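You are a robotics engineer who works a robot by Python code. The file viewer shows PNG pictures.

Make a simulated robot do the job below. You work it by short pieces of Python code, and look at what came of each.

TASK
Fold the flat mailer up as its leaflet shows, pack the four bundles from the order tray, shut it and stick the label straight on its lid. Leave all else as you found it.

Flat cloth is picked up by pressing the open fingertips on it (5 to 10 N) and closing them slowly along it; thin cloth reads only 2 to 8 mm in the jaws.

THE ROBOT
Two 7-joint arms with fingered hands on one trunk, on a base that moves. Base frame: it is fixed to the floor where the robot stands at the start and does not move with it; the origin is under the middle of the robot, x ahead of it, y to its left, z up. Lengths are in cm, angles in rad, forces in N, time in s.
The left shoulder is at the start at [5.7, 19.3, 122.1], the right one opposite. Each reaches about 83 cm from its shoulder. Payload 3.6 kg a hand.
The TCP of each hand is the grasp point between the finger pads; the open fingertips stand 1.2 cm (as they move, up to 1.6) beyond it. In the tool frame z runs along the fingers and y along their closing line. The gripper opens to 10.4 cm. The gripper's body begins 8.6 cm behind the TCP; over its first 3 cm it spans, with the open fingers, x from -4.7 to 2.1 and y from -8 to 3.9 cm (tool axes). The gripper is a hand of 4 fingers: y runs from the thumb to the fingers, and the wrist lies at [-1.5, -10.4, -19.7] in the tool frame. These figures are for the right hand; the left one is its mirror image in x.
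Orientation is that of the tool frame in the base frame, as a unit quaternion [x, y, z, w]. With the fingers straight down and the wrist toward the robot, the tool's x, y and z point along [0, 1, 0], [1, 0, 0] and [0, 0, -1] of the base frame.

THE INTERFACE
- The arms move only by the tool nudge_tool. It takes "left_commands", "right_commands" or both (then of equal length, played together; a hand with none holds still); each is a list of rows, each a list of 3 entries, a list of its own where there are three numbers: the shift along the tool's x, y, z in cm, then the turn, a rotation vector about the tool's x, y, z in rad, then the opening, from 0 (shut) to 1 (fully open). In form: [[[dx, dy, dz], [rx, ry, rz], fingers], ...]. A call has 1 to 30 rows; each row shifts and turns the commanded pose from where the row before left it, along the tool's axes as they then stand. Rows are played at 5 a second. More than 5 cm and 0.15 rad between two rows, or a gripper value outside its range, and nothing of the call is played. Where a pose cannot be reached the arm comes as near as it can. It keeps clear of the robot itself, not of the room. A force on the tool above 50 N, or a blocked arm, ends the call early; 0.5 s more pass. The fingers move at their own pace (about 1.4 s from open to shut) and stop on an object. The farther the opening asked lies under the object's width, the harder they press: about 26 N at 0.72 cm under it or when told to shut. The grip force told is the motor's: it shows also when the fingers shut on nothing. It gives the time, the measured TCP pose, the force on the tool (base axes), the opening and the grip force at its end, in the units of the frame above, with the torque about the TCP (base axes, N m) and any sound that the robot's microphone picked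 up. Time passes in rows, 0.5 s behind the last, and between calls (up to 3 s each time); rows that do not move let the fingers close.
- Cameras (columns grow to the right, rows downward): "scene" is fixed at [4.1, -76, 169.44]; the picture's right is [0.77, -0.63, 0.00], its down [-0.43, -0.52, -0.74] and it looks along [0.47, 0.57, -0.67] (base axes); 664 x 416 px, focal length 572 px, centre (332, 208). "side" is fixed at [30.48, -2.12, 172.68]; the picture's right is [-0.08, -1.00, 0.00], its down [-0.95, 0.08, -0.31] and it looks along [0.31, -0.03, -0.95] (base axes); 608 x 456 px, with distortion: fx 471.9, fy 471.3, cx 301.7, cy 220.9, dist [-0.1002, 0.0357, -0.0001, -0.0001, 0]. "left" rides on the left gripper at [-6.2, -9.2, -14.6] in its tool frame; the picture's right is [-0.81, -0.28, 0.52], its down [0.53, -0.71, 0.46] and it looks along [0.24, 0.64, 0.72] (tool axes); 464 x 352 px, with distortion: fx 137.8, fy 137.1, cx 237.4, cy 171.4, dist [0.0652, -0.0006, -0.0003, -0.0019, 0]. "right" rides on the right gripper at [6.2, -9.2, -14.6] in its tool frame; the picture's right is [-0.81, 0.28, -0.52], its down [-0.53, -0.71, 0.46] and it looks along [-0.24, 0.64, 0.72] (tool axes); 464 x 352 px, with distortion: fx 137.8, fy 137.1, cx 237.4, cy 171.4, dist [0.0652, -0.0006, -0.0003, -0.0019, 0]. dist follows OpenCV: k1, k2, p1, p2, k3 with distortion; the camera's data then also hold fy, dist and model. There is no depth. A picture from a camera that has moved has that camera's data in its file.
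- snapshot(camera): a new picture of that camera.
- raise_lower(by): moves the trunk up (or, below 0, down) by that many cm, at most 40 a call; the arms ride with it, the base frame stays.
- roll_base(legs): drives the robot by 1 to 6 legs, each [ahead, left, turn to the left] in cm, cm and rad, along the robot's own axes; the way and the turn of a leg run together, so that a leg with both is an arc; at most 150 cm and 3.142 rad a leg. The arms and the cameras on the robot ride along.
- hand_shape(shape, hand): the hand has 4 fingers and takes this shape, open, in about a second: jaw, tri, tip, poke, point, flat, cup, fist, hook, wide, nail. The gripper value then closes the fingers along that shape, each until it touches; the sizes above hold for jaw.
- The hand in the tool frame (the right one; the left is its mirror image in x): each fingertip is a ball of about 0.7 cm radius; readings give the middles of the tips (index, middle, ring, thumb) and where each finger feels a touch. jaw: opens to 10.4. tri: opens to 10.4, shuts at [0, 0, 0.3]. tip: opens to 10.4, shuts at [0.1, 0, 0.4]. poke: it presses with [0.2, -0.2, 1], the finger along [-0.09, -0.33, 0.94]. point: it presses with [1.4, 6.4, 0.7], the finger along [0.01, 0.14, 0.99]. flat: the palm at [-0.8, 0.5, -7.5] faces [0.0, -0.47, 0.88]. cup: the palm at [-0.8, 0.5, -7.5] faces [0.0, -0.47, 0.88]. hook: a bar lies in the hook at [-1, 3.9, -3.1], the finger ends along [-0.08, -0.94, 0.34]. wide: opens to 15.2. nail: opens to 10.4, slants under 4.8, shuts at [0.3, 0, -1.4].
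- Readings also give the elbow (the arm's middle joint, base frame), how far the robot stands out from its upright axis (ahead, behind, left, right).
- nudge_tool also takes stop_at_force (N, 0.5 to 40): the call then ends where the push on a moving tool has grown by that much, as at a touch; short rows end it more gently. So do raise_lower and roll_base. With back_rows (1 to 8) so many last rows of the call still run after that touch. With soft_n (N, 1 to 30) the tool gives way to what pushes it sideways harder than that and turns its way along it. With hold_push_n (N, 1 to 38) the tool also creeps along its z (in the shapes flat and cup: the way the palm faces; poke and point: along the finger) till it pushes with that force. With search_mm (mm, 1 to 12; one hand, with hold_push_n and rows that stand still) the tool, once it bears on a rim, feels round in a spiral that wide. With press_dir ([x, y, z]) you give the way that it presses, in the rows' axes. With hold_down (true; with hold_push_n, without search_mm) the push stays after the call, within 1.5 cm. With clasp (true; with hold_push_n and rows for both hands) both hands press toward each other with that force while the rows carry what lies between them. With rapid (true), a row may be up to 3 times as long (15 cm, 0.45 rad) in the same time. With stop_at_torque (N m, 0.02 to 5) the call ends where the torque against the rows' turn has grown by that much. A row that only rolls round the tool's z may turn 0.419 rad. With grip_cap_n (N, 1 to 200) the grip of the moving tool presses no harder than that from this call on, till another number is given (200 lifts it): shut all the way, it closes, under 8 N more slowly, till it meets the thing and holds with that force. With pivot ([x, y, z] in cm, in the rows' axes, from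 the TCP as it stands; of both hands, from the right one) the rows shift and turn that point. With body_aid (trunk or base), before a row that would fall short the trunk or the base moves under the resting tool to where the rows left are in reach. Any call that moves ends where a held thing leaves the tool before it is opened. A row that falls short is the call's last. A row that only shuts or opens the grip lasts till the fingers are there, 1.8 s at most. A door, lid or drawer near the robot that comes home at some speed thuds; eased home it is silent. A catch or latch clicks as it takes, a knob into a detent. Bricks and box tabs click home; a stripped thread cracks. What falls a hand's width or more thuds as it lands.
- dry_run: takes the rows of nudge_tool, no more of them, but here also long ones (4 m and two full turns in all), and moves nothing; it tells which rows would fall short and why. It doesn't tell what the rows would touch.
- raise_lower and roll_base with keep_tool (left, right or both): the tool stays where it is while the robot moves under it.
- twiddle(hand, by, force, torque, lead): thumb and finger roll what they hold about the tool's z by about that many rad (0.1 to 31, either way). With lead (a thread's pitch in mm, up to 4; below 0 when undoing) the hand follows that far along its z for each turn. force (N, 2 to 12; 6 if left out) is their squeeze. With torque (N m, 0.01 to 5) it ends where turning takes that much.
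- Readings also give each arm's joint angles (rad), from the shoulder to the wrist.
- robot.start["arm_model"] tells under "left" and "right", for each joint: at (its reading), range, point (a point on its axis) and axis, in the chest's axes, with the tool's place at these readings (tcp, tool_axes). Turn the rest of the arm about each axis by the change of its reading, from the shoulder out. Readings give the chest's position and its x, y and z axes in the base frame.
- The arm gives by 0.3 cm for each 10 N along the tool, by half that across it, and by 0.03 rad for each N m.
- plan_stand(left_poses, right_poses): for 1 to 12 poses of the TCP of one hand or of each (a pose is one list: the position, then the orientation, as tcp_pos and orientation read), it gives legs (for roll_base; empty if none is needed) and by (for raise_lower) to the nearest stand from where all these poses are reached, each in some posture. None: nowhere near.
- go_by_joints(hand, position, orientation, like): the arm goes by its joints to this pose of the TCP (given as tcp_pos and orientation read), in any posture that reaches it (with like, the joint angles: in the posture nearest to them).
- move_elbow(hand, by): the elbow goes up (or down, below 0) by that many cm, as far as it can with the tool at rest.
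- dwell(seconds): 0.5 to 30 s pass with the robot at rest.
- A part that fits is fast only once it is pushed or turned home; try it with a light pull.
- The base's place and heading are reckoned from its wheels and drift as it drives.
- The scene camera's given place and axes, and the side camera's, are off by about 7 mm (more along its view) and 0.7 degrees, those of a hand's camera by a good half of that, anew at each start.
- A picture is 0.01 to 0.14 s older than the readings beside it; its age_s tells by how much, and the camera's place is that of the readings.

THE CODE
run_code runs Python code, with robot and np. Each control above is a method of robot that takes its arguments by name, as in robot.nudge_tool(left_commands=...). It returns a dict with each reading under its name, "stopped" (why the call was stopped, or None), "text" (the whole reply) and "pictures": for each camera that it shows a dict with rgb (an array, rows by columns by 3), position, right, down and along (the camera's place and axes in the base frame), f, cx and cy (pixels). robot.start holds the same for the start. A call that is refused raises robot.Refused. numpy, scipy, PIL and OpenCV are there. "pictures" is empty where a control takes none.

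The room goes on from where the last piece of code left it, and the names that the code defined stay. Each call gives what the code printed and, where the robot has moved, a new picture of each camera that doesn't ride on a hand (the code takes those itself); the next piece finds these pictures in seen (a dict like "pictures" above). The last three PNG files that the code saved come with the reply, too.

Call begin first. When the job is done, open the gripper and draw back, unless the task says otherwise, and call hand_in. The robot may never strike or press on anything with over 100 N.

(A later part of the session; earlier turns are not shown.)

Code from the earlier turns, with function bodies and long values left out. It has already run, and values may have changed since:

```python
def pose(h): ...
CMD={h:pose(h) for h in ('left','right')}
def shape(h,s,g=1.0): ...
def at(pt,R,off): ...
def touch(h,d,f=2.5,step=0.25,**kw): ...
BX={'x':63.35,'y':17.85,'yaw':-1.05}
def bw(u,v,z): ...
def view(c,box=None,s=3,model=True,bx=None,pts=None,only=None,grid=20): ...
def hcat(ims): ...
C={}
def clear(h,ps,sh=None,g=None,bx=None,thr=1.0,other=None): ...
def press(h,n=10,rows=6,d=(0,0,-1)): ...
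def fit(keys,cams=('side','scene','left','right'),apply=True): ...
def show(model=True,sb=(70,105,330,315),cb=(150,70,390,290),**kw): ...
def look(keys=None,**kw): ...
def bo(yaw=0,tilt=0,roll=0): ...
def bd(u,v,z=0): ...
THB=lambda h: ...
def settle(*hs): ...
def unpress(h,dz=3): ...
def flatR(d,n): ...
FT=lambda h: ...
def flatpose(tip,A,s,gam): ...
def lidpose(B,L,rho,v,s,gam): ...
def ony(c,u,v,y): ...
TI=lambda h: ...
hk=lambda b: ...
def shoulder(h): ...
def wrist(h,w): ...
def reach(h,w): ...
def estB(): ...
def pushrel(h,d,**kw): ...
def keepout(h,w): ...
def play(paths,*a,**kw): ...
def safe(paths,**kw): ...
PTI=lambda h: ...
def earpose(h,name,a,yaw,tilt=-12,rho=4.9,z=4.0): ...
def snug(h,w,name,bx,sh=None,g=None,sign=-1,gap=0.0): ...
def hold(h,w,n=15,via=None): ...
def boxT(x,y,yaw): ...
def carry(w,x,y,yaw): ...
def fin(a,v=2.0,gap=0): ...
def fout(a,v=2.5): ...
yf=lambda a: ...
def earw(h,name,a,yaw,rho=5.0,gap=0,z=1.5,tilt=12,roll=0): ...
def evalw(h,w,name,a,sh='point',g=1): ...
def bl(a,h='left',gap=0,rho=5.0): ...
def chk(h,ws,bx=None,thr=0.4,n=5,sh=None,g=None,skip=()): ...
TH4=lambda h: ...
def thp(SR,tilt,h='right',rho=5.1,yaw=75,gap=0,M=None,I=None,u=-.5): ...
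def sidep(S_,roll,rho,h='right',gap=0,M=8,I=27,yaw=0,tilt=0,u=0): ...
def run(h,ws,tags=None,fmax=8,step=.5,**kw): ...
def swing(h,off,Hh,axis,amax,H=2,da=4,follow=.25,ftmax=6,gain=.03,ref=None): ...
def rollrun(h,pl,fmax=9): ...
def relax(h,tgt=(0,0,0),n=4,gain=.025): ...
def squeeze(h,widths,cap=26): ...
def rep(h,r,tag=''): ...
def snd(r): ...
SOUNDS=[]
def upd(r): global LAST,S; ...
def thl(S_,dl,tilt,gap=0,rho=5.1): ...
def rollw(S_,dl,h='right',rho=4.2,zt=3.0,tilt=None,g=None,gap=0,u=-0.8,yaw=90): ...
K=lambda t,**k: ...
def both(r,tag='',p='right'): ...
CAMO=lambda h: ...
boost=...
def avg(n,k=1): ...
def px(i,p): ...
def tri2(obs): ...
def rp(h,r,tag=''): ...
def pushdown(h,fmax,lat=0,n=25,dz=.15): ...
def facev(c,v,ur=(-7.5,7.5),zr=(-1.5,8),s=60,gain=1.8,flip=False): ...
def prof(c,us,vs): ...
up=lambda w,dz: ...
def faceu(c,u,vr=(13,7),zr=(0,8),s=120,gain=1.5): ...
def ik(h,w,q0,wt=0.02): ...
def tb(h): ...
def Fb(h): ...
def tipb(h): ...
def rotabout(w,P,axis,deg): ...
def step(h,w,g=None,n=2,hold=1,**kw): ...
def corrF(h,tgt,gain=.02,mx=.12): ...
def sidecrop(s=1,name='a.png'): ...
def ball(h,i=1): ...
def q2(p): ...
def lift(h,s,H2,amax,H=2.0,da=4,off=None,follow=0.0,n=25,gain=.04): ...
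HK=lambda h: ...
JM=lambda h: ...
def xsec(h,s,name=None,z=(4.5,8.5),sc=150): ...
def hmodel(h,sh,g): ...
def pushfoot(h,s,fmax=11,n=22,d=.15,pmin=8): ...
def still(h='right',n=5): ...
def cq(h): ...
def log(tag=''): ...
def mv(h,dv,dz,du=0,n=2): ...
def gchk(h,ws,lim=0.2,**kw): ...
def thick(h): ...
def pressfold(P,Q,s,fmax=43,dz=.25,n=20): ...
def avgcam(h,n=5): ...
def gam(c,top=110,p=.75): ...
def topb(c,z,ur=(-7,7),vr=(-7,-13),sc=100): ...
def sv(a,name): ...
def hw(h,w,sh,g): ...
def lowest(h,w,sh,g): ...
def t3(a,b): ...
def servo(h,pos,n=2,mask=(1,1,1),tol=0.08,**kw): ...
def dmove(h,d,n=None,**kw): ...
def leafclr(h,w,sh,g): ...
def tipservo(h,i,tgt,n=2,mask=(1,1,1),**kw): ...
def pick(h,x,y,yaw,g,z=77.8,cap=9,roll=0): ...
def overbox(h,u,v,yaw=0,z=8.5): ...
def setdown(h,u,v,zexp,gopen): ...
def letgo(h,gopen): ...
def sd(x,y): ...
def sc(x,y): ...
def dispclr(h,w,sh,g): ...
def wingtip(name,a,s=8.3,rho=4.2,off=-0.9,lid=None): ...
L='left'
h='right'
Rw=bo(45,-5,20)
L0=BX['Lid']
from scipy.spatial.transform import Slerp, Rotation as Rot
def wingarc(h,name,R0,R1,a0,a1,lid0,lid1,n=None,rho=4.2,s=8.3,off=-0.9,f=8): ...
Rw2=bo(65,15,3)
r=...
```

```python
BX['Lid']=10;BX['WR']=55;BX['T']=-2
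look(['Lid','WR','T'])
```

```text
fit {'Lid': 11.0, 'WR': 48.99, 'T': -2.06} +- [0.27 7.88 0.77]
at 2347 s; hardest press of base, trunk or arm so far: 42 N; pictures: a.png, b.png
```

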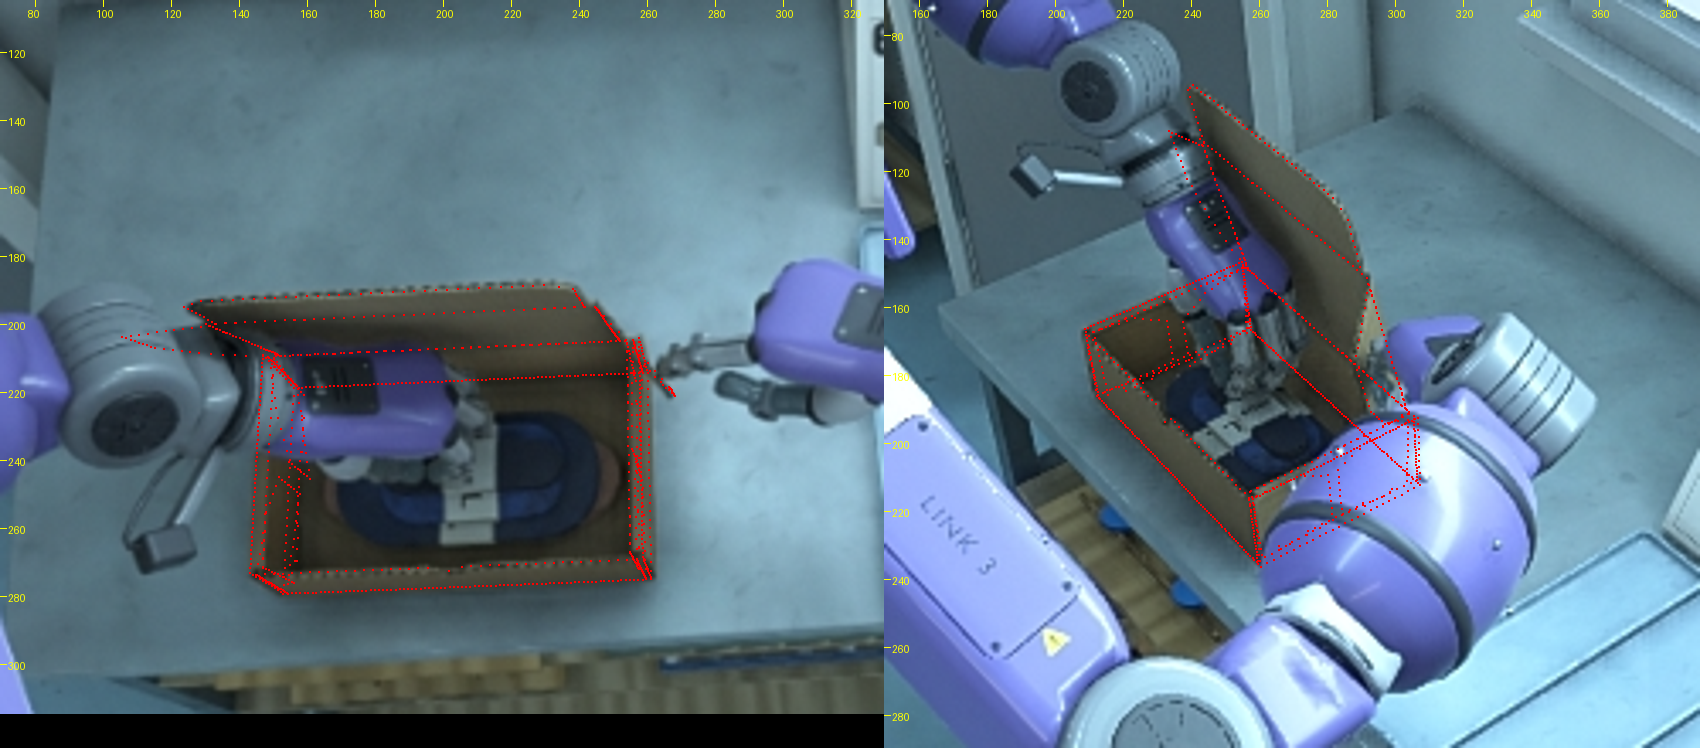

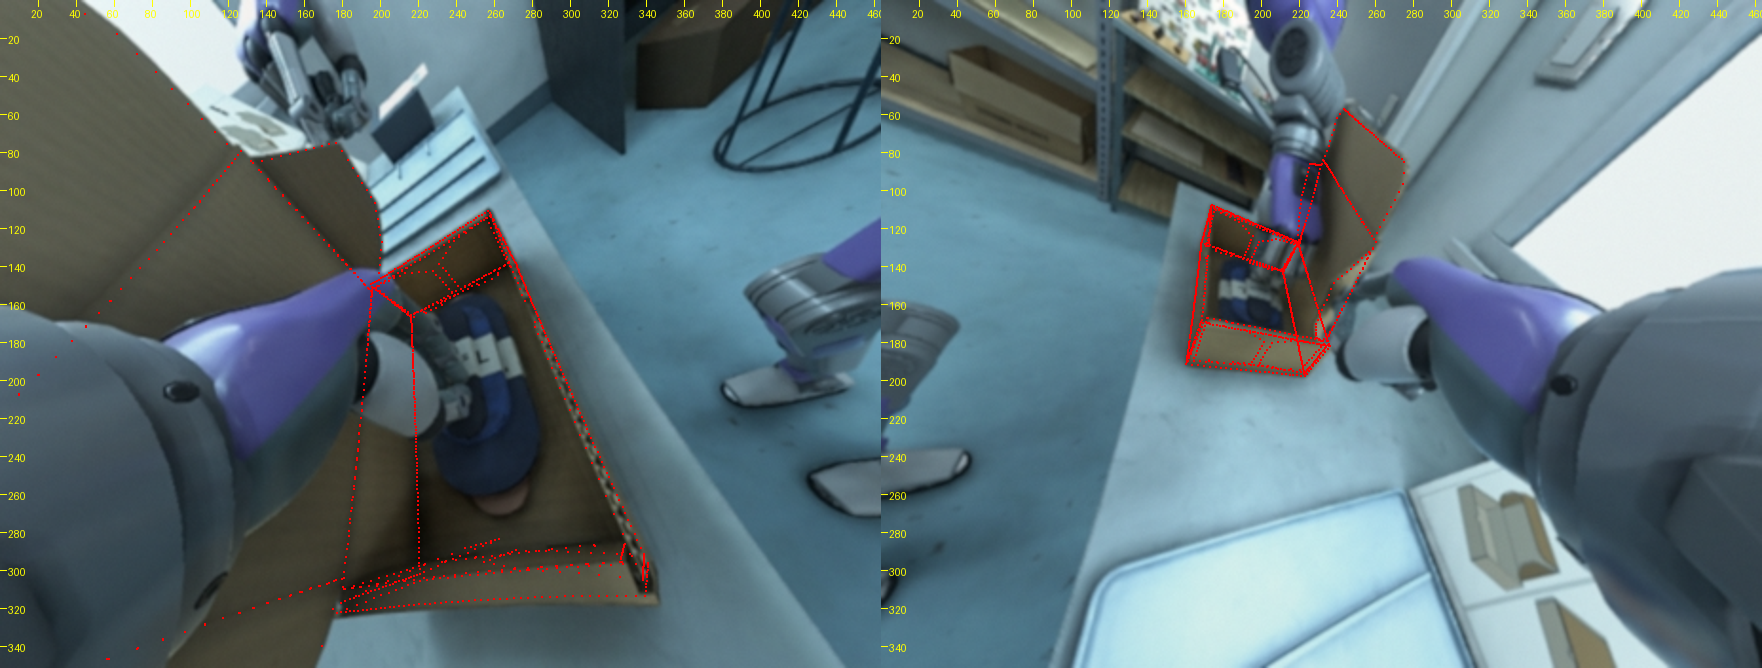

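```python
r=wingarc(h,'WR',Rw2,Rw2,55,75,10,5,rho=4.15)
r=wingarc(h,'WR',Rw2,bo(65,12,8),75,100,5,-7,rho=4.1)
BX['Lid']=-7;BX['WR']=98
look(['Lid','WR'])
```

```text
> right joints allow a turn about the tool's z of: [2.094, -2.793] | hardest press of base, trunk or arm so far: 42 N
arc 75 None [1.88, -12.34, 14.18] [-0.1 -2.   0.1] [[1.8, -11.52, 13.71], None, None, None] []
  > right joints allow a turn about the tool's z of: [1.92, -2.618] | hardest press of base, trunk or arm so far: 42 N
arc 100 None [3.16, -10.45, 15.11] [-1.  -1.7 -1.1] [[3.06, -9.67, 14.72], None, None, None] []
fit {'Lid': -3.68, 'WR': 97.86} +- [  0.26 149.95]
at 2350 s; hardest press of base, trunk or arm so far: 42 N; pictures: scene, side, a.png, b.png
```

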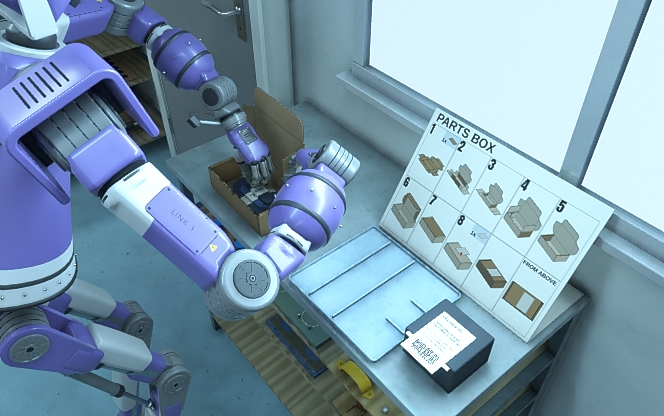

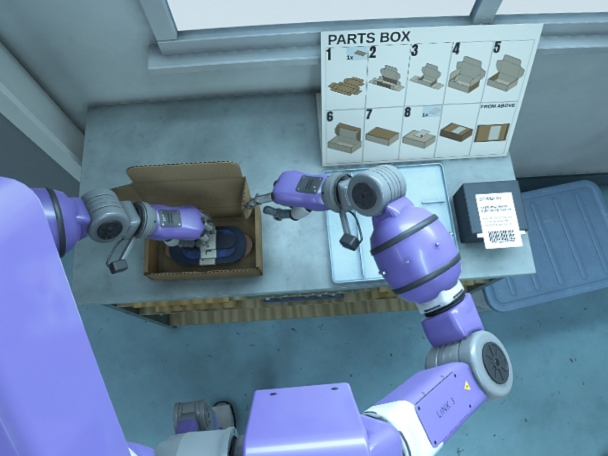

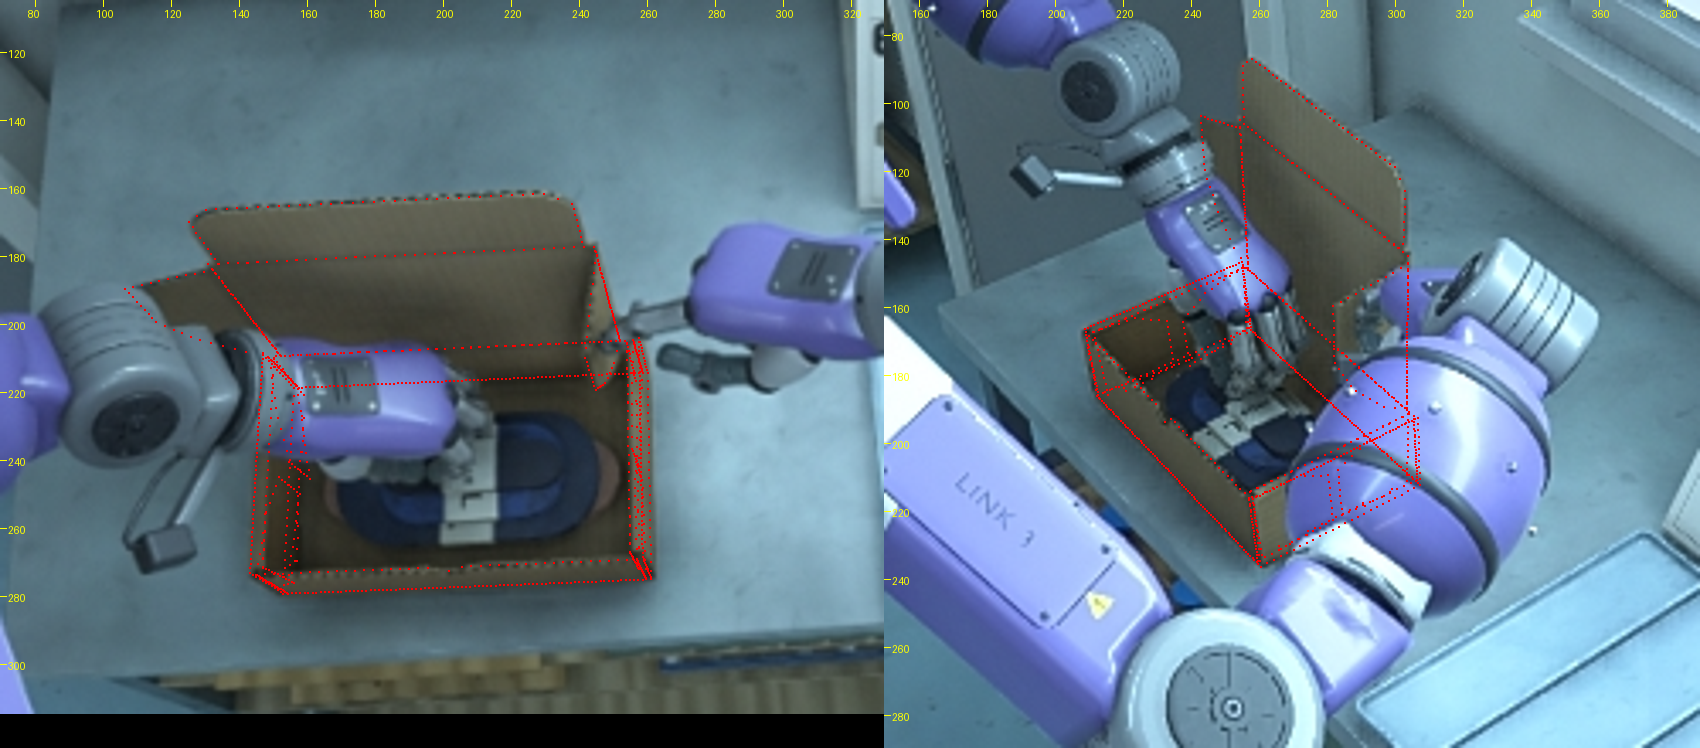

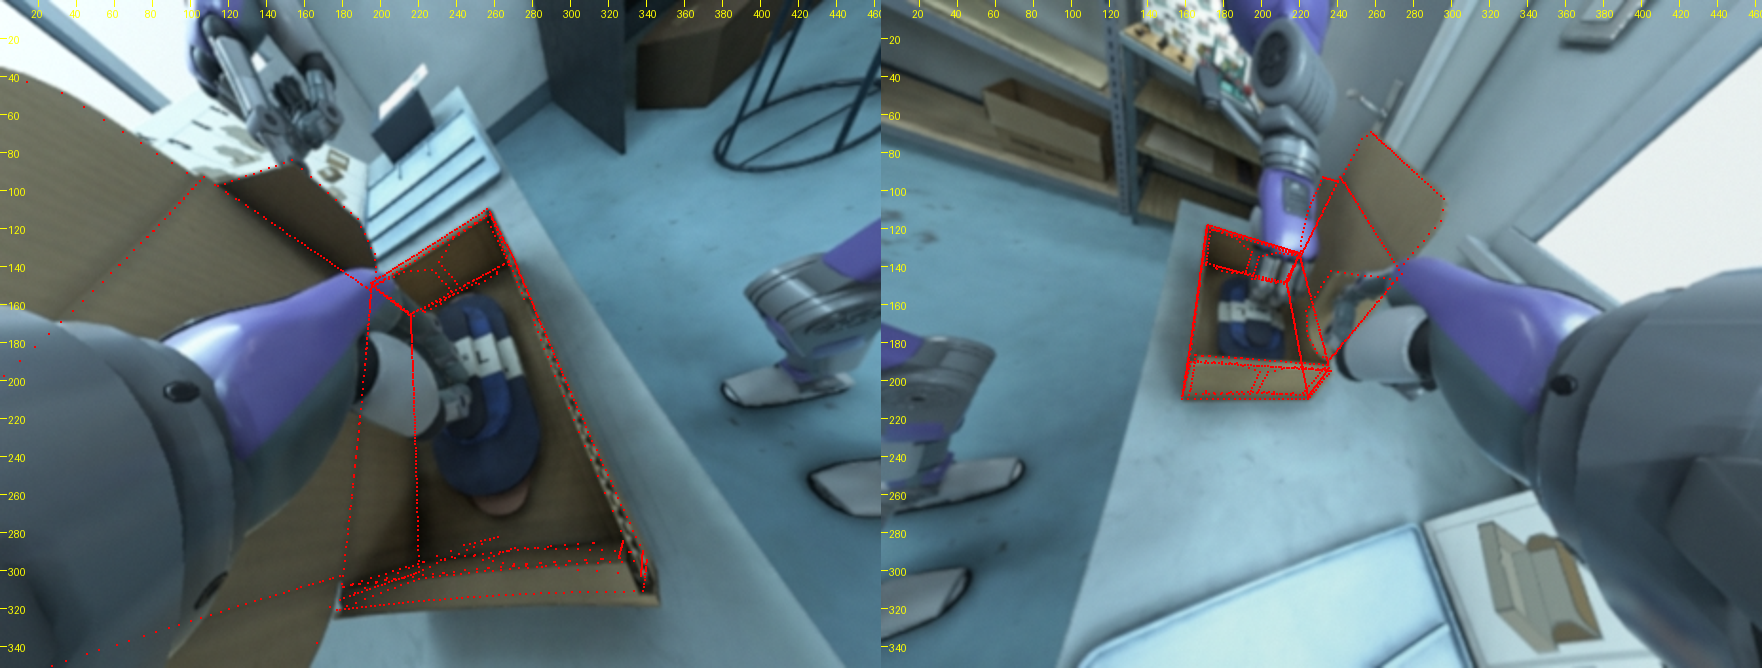

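```python
Rw3=bo(65,12,8)
r=wingarc(h,'WR',Rw3,Rw3,100,125,-5,-13,rho=3.9)
BX['Lid']=-12;BX['WR']=123
upd(robot.dwell(seconds=3))
look(['Lid','WR'])
sv(view(boost(C['side'],1.6),(215,150,295,240),10),'c.png')
```

```text
> right joints allow a turn about the tool's z of: [1.92, -2.618] | hardest press of base, trunk or arm so far: 42 N
arc 125 None [4.55, -8.89, 15.36] [-1.7 -3.3  1.2] [[5.15, -8.49, 14.96], None, None, None] []
fit {'Lid': -9.2, 'WR': 123.0} +- [  0.29 150.  ]
at 2355 s; hardest press of base, trunk or arm so far: 42 N; pictures: scene, side, a.png, b.png, c.png
```

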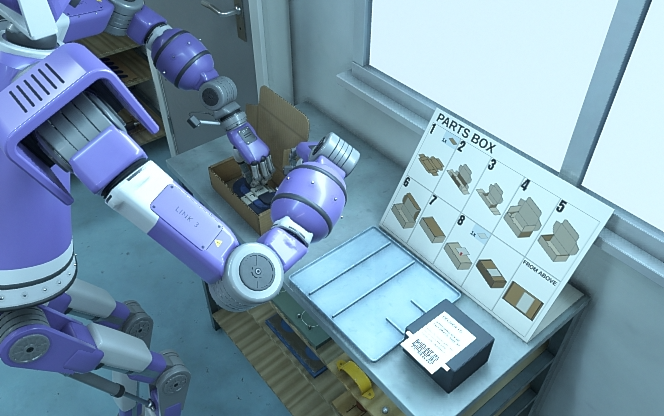

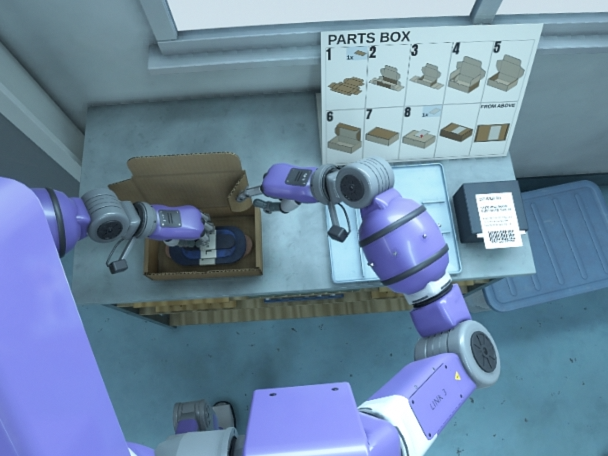

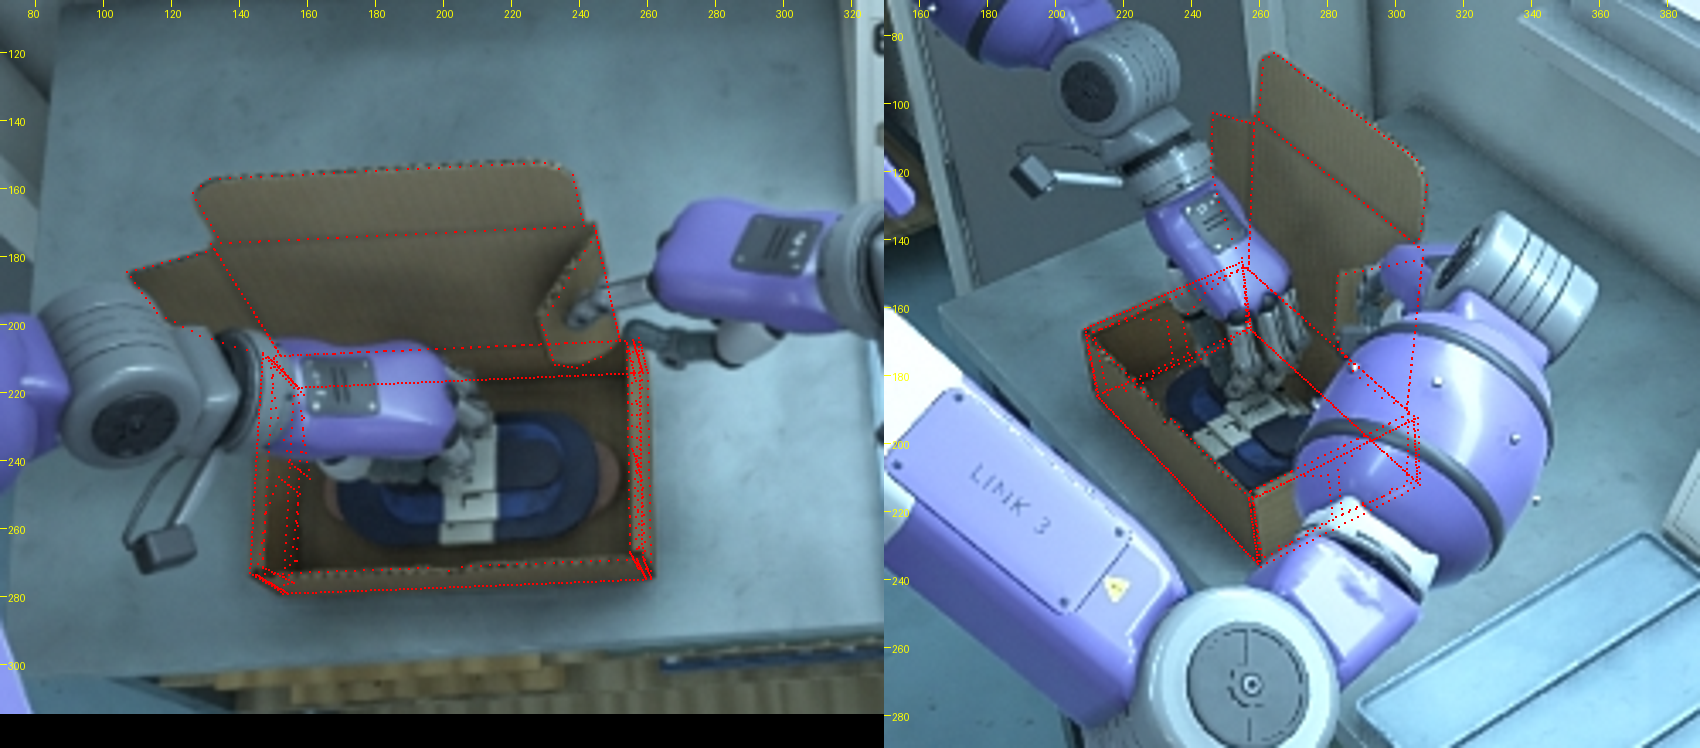

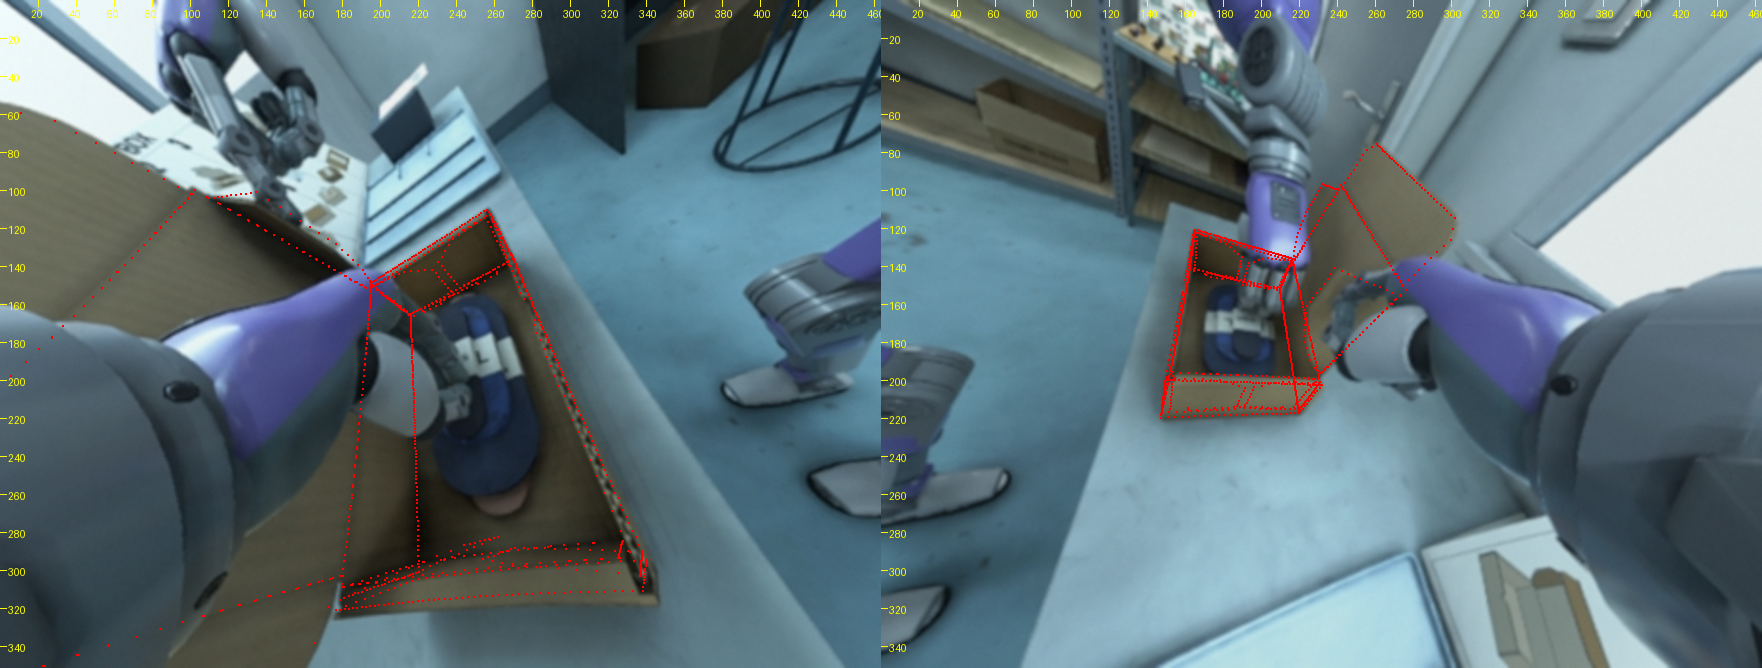

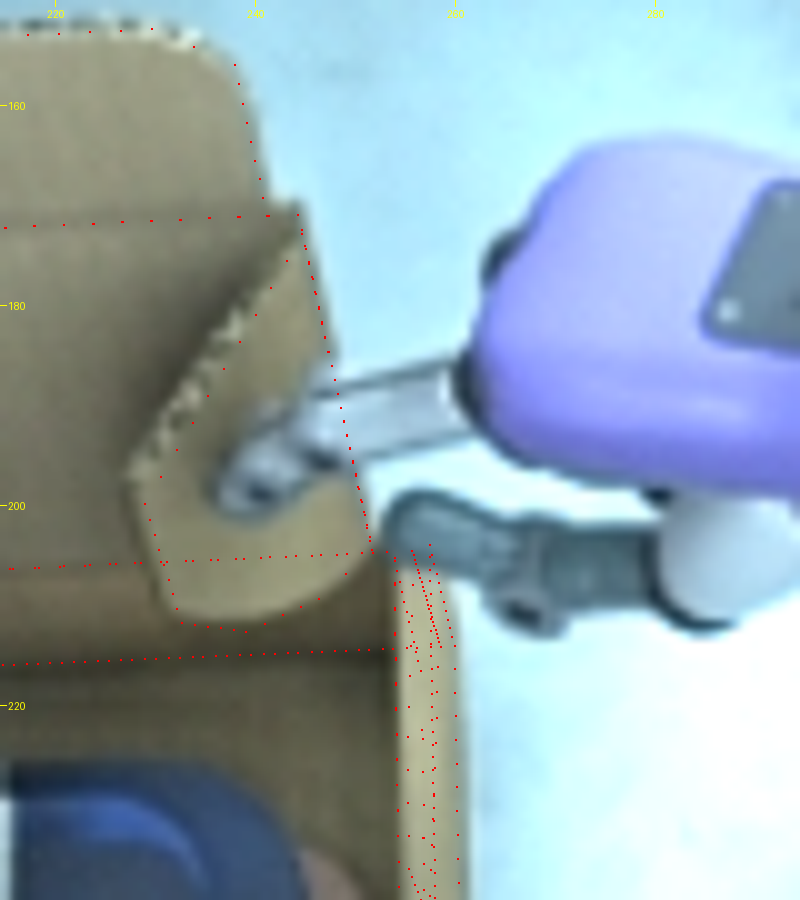

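```python
r=wingarc(h,'WR',Rw3,Rw3,125,72,-13,-4,rho=3.7)
r=dmove(h,bd(0,-3,0),n=3)
BX['Lid']=-4;BX['WR']=90
look(['Lid'])
sv(hcat([view(boost(C['side'],1.6),(215,150,295,240),8,bx=dict(BX,WR=a)) for a in (86,94)]),'c.png')
```

```text
> right joints allow a turn about the tool's z of: [3.142, -2.618] | hardest press of base, trunk or arm so far: 42 N
arc 72 None [3.78, -12.52, 14.85] [-0.1 -0.2  0. ] [] []
fit {'Lid': -2.11} +- [0.27]
at 2358 s; hardest press of base, trunk or arm so far: 42 N; pictures: scene, side, a.png, b.png, c.png
```

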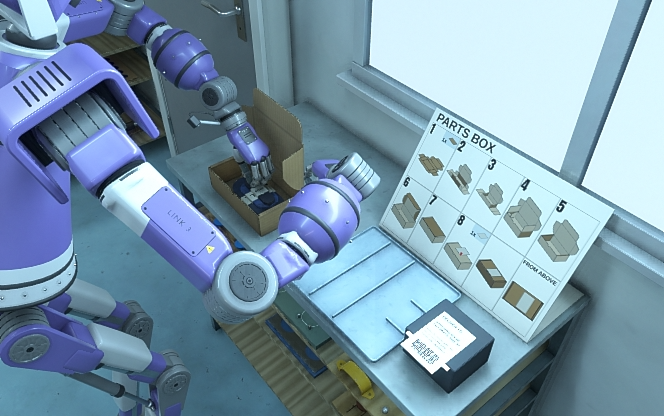

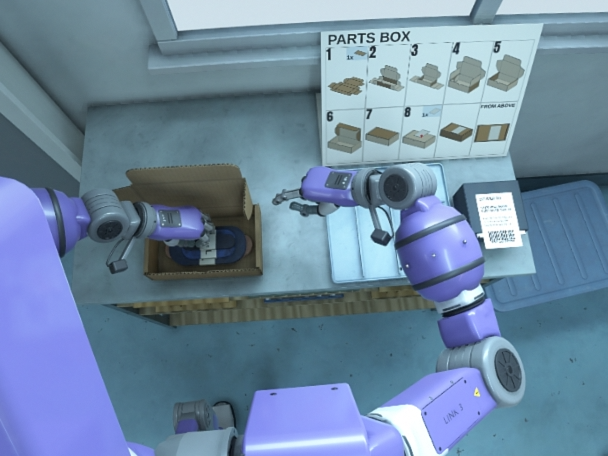

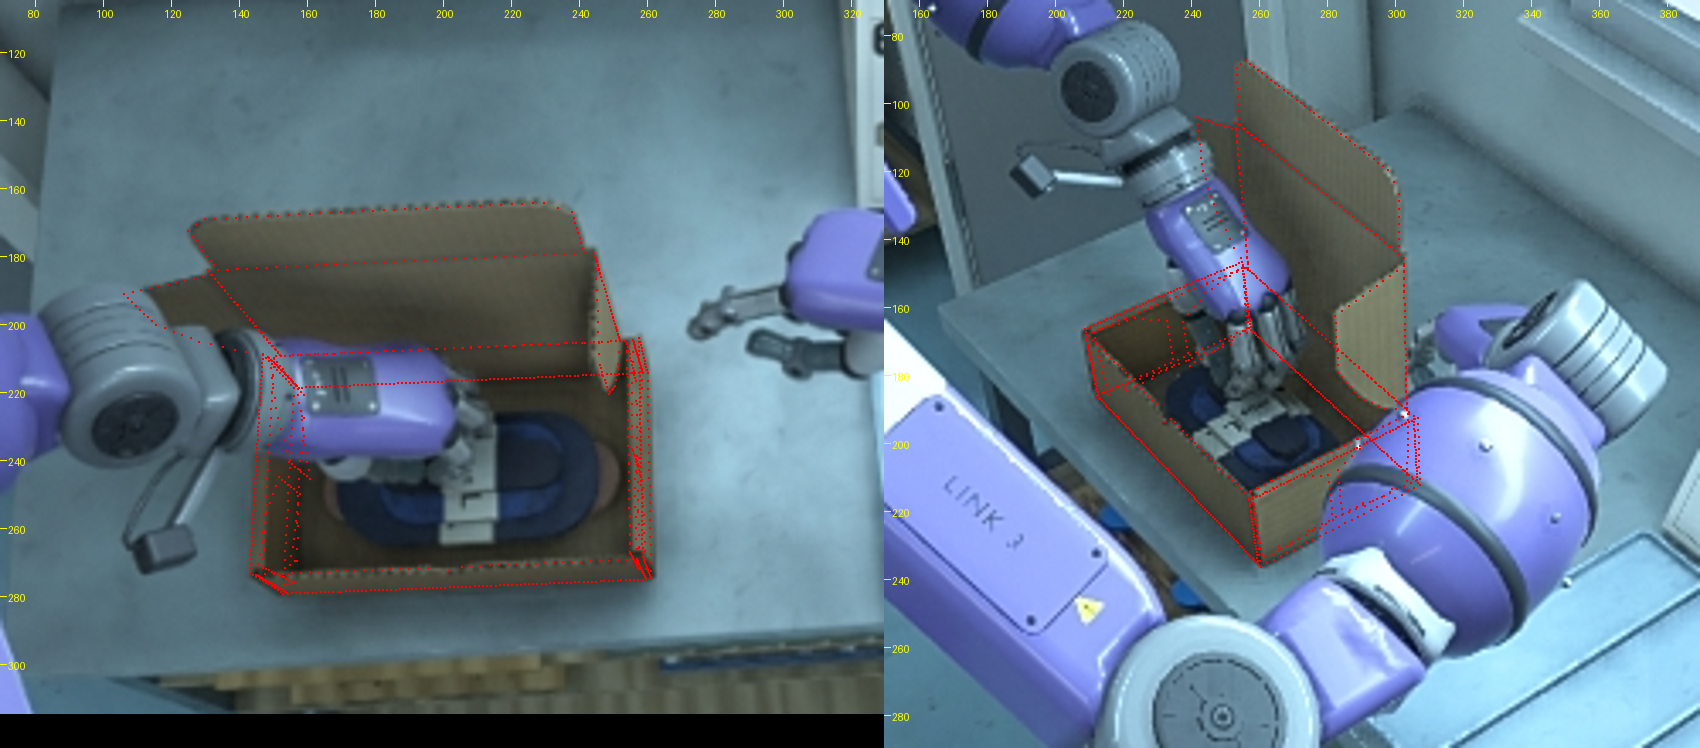

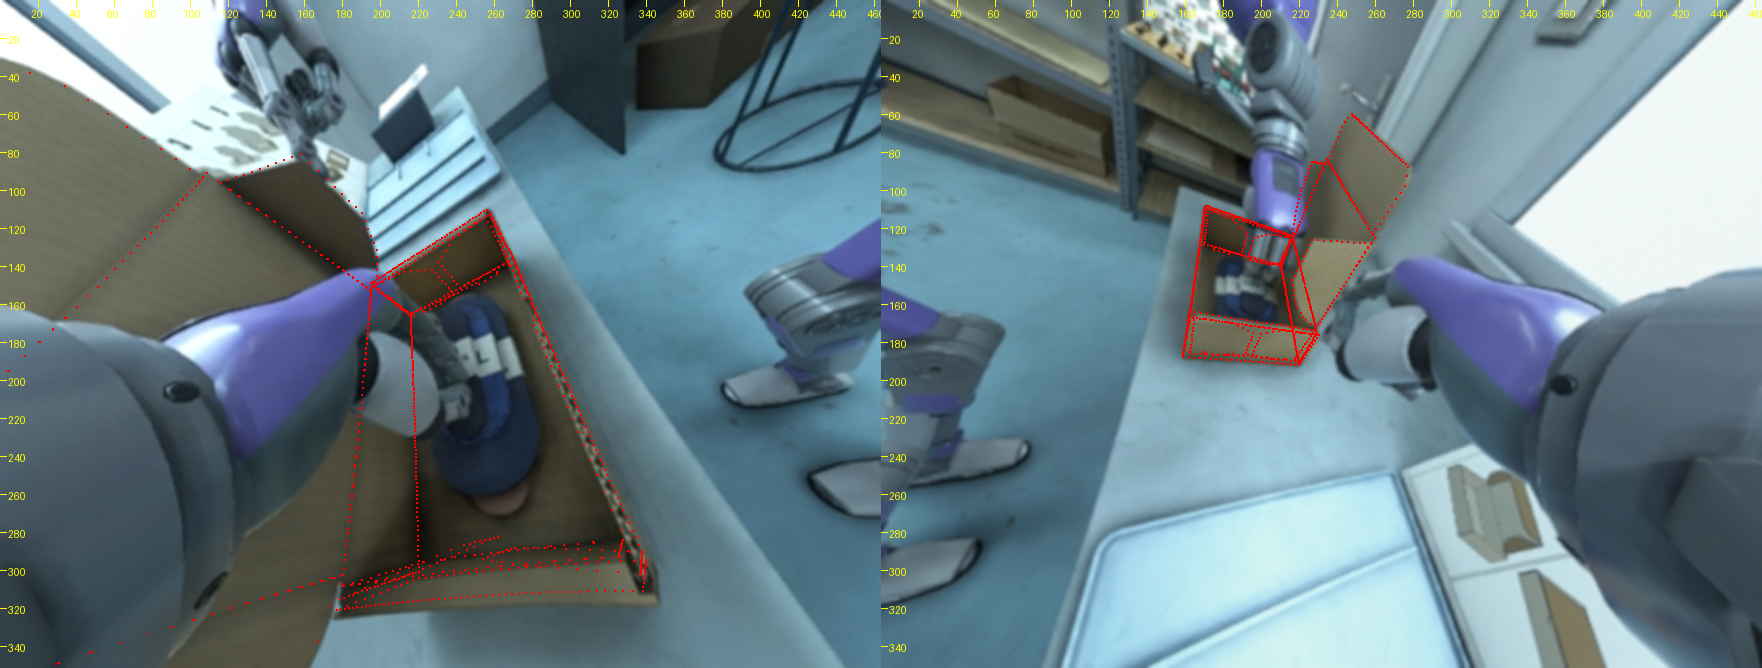

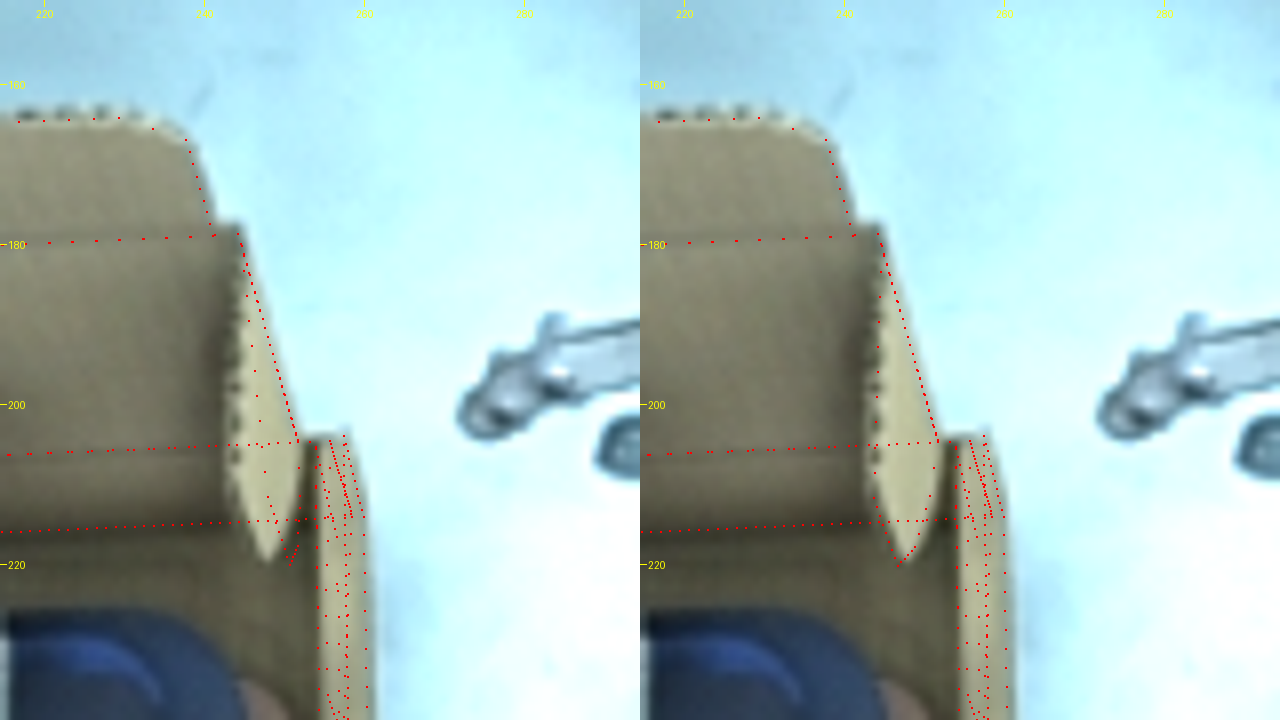

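```python
BX['WR']=94
unpress(L,2); settle(L)
p,R=CMD[L]
wa=(bw(-1.5,2.5,11),R); wb1=(bw(-2,12,13),bo(-70,5)); wc=(bw(-2,22,14),bo(-60,10))
print(chk(L,[wa,wb1,wc],g=0.12,thr=1.5),[reach(L,w) for w in (wa,wb1,wc)])
r=safe({L:[wa,wb1,wc]},step=2.5)
for o,u in (((0,0,0),0.0),((0,-8,0),0.0),((0,-12,0),0.0),((20,-8,0),0)):
    w=(bw(u,0.5,4.7),bo(*o))
    print(o,[(lid,min(v for k,v in clear(h,w,'jaw',0.05,dict(BX,Lid=lid),thr=9).items() if k[:2] in('Li','T-'))) for lid in (-2,5,10,15)],{k:v for k,v in clear(h,w,'jaw',0.05,dict(BX,WL=128),thr=2).items() if k[:2] not in('Li','T-')})
```

```text
{} [40.4, 37.3, 37.8]
(0, 0, 0) [(-2, 2.0), (5, 1.2), (10, 0.6), (15, 0.0)] {}
(0, -8, 0) [(-2, 0.9), (5, 0.2), (10, -0.4), (15, -0.9)] {}
(0, -12, 0) [(-2, 0.4), (5, -0.3), (10, -0.8), (15, -1.3)] {'B-mid': 1.8, 'B-index': 1.8}
(20, -8, 0) [(-2, 0.3), (5, -0.5), (10, -1.0), (15, -1.1)] {'B-mid': 1.5}
at 2362 s; hardest press of base, trunk or arm so far: 42 N; pictures: scene, side
```

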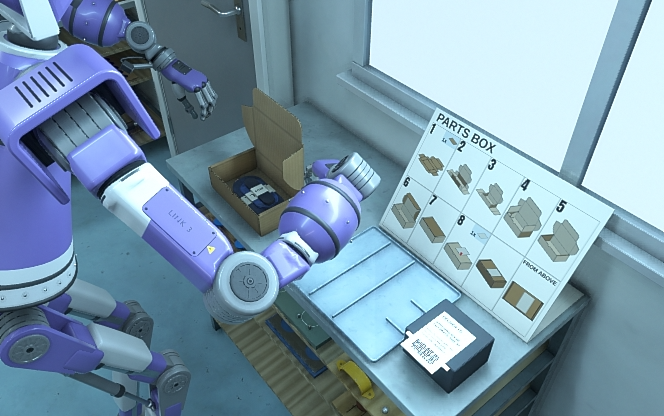

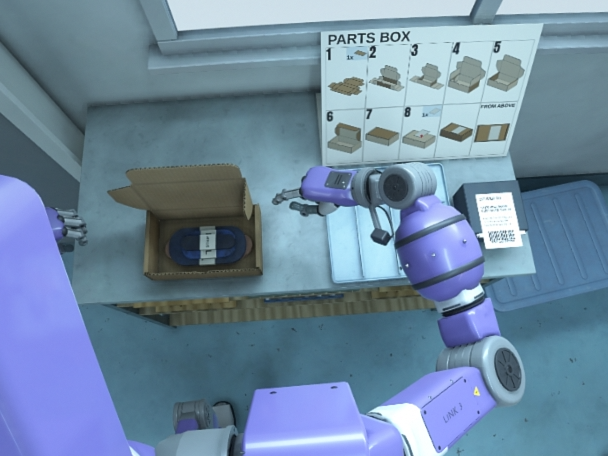

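```python
wa=(bw(-5,-22,14),bo(30,5,0))
print(chk(h,[wa],sh='point',g=1.0,thr=1.5),reach(h,wa))
r=safe({h:[wa]},step=2.5)
shape(h,'jaw',0.08)
ws=[(bw(-6.5,-12,11),bo(10,0)),(bw(-5,0.5,10),bo(0,0)),(bw(-1,0.5,9),bo(0,-4)),(bw(0,0.5,5.6),bo(0,-6))]
print(chk(h,ws,sh='jaw',g=0.08,thr=1.5),[reach(h,w) for w in ws])
gchk(h,ws,0.3,sh='jaw',g=0.08)
r=safe({h:ws},step=2.5)
servo(h,ws[-1][0],n=1)
r=touch(h,(0,0,-2),f=3); print(r['stopped'],tipb(h),tb(h))
r=press(h,14); print(Fb(h),tipb(h),tb(h))
```

```text
{} 28.1
{'Lid-mid': (1.2, 3), 'Lid-palm': (1.3, 3), 'Lid-index': (1.4, 3)} [26.4, 33.2, 37.2, 39.9]
stopped in row 5 (right hand): the force on the tool changed by as much as was asked; the commanded pose now lies on the row's line, as far along as the tool got [[1.02, 1.23, 4.37], [1.09, -0.6, 4.37], [1.14, -2.25, 4.73], [-1.28, 0.48, 4.69]] [[0.9, 1.64, 3.55], None, None, None]
[-0.1 -0.  14.8] [[0.85, 1.02, 4.49], [0.91, -0.66, 4.34], [1.23, -2.29, 4.61], [-1.18, 0.44, 4.56]] [[0.87, 1.4, 3.57], [0.68, -0.23, 3.61], None, None]
at 2372 s; hardest press of base, trunk or arm so far: 42 N; pictures: scene, side
```

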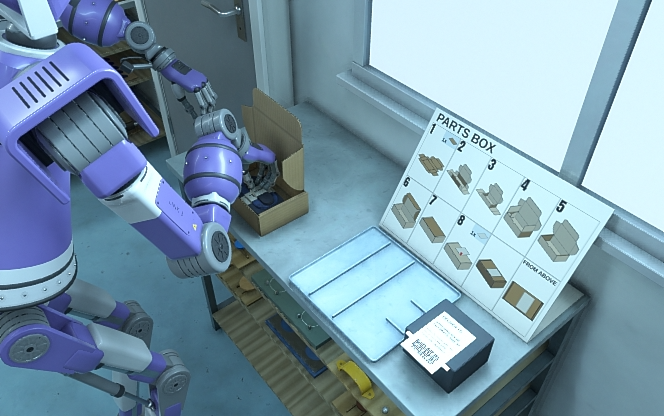

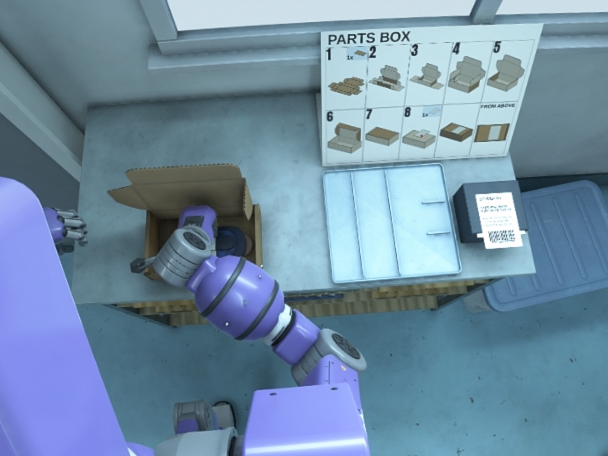

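```python
shape(L,'point',1.0)
look(['x','y','yaw','Lid','WL'])
Rl=bo(-65,12,-6)
p0,_=wingtip('WL',BX['WL'],rho=8.5,off=-2.0); p1,_=wingtip('WL',BX['WL'],rho=4.2,off=-1.7)
w0=at(p0,Rl,PTI(L)); w1=at(p1,Rl,PTI(L)); wm=(w0[0]+np.array([-3,2,1.]),Rl)
print(chk(L,[wm,w0,w1],sh='point',g=1.0,thr=1.5),[reach(L,w) for w in (wm,w0,w1)],wrist(L,w0),keepout(L,w0))
```

```text
fit {'x': 58.03, 'y': 15.75, 'yaw': -2.1, 'Lid': -2.07, 'WL': -3.03} +- [0.03 0.03 0.13 0.25 0.89]
{'WL-index': (0.8, 2), 'WL-thumb': (0.6, 2)} [48.2, 50.3, 48.3] [ 64.04  54.5  106.13] []
at 2373 s; hardest press of base, trunk or arm so far: 42 N; pictures: scene, side, a.png, b.png
```

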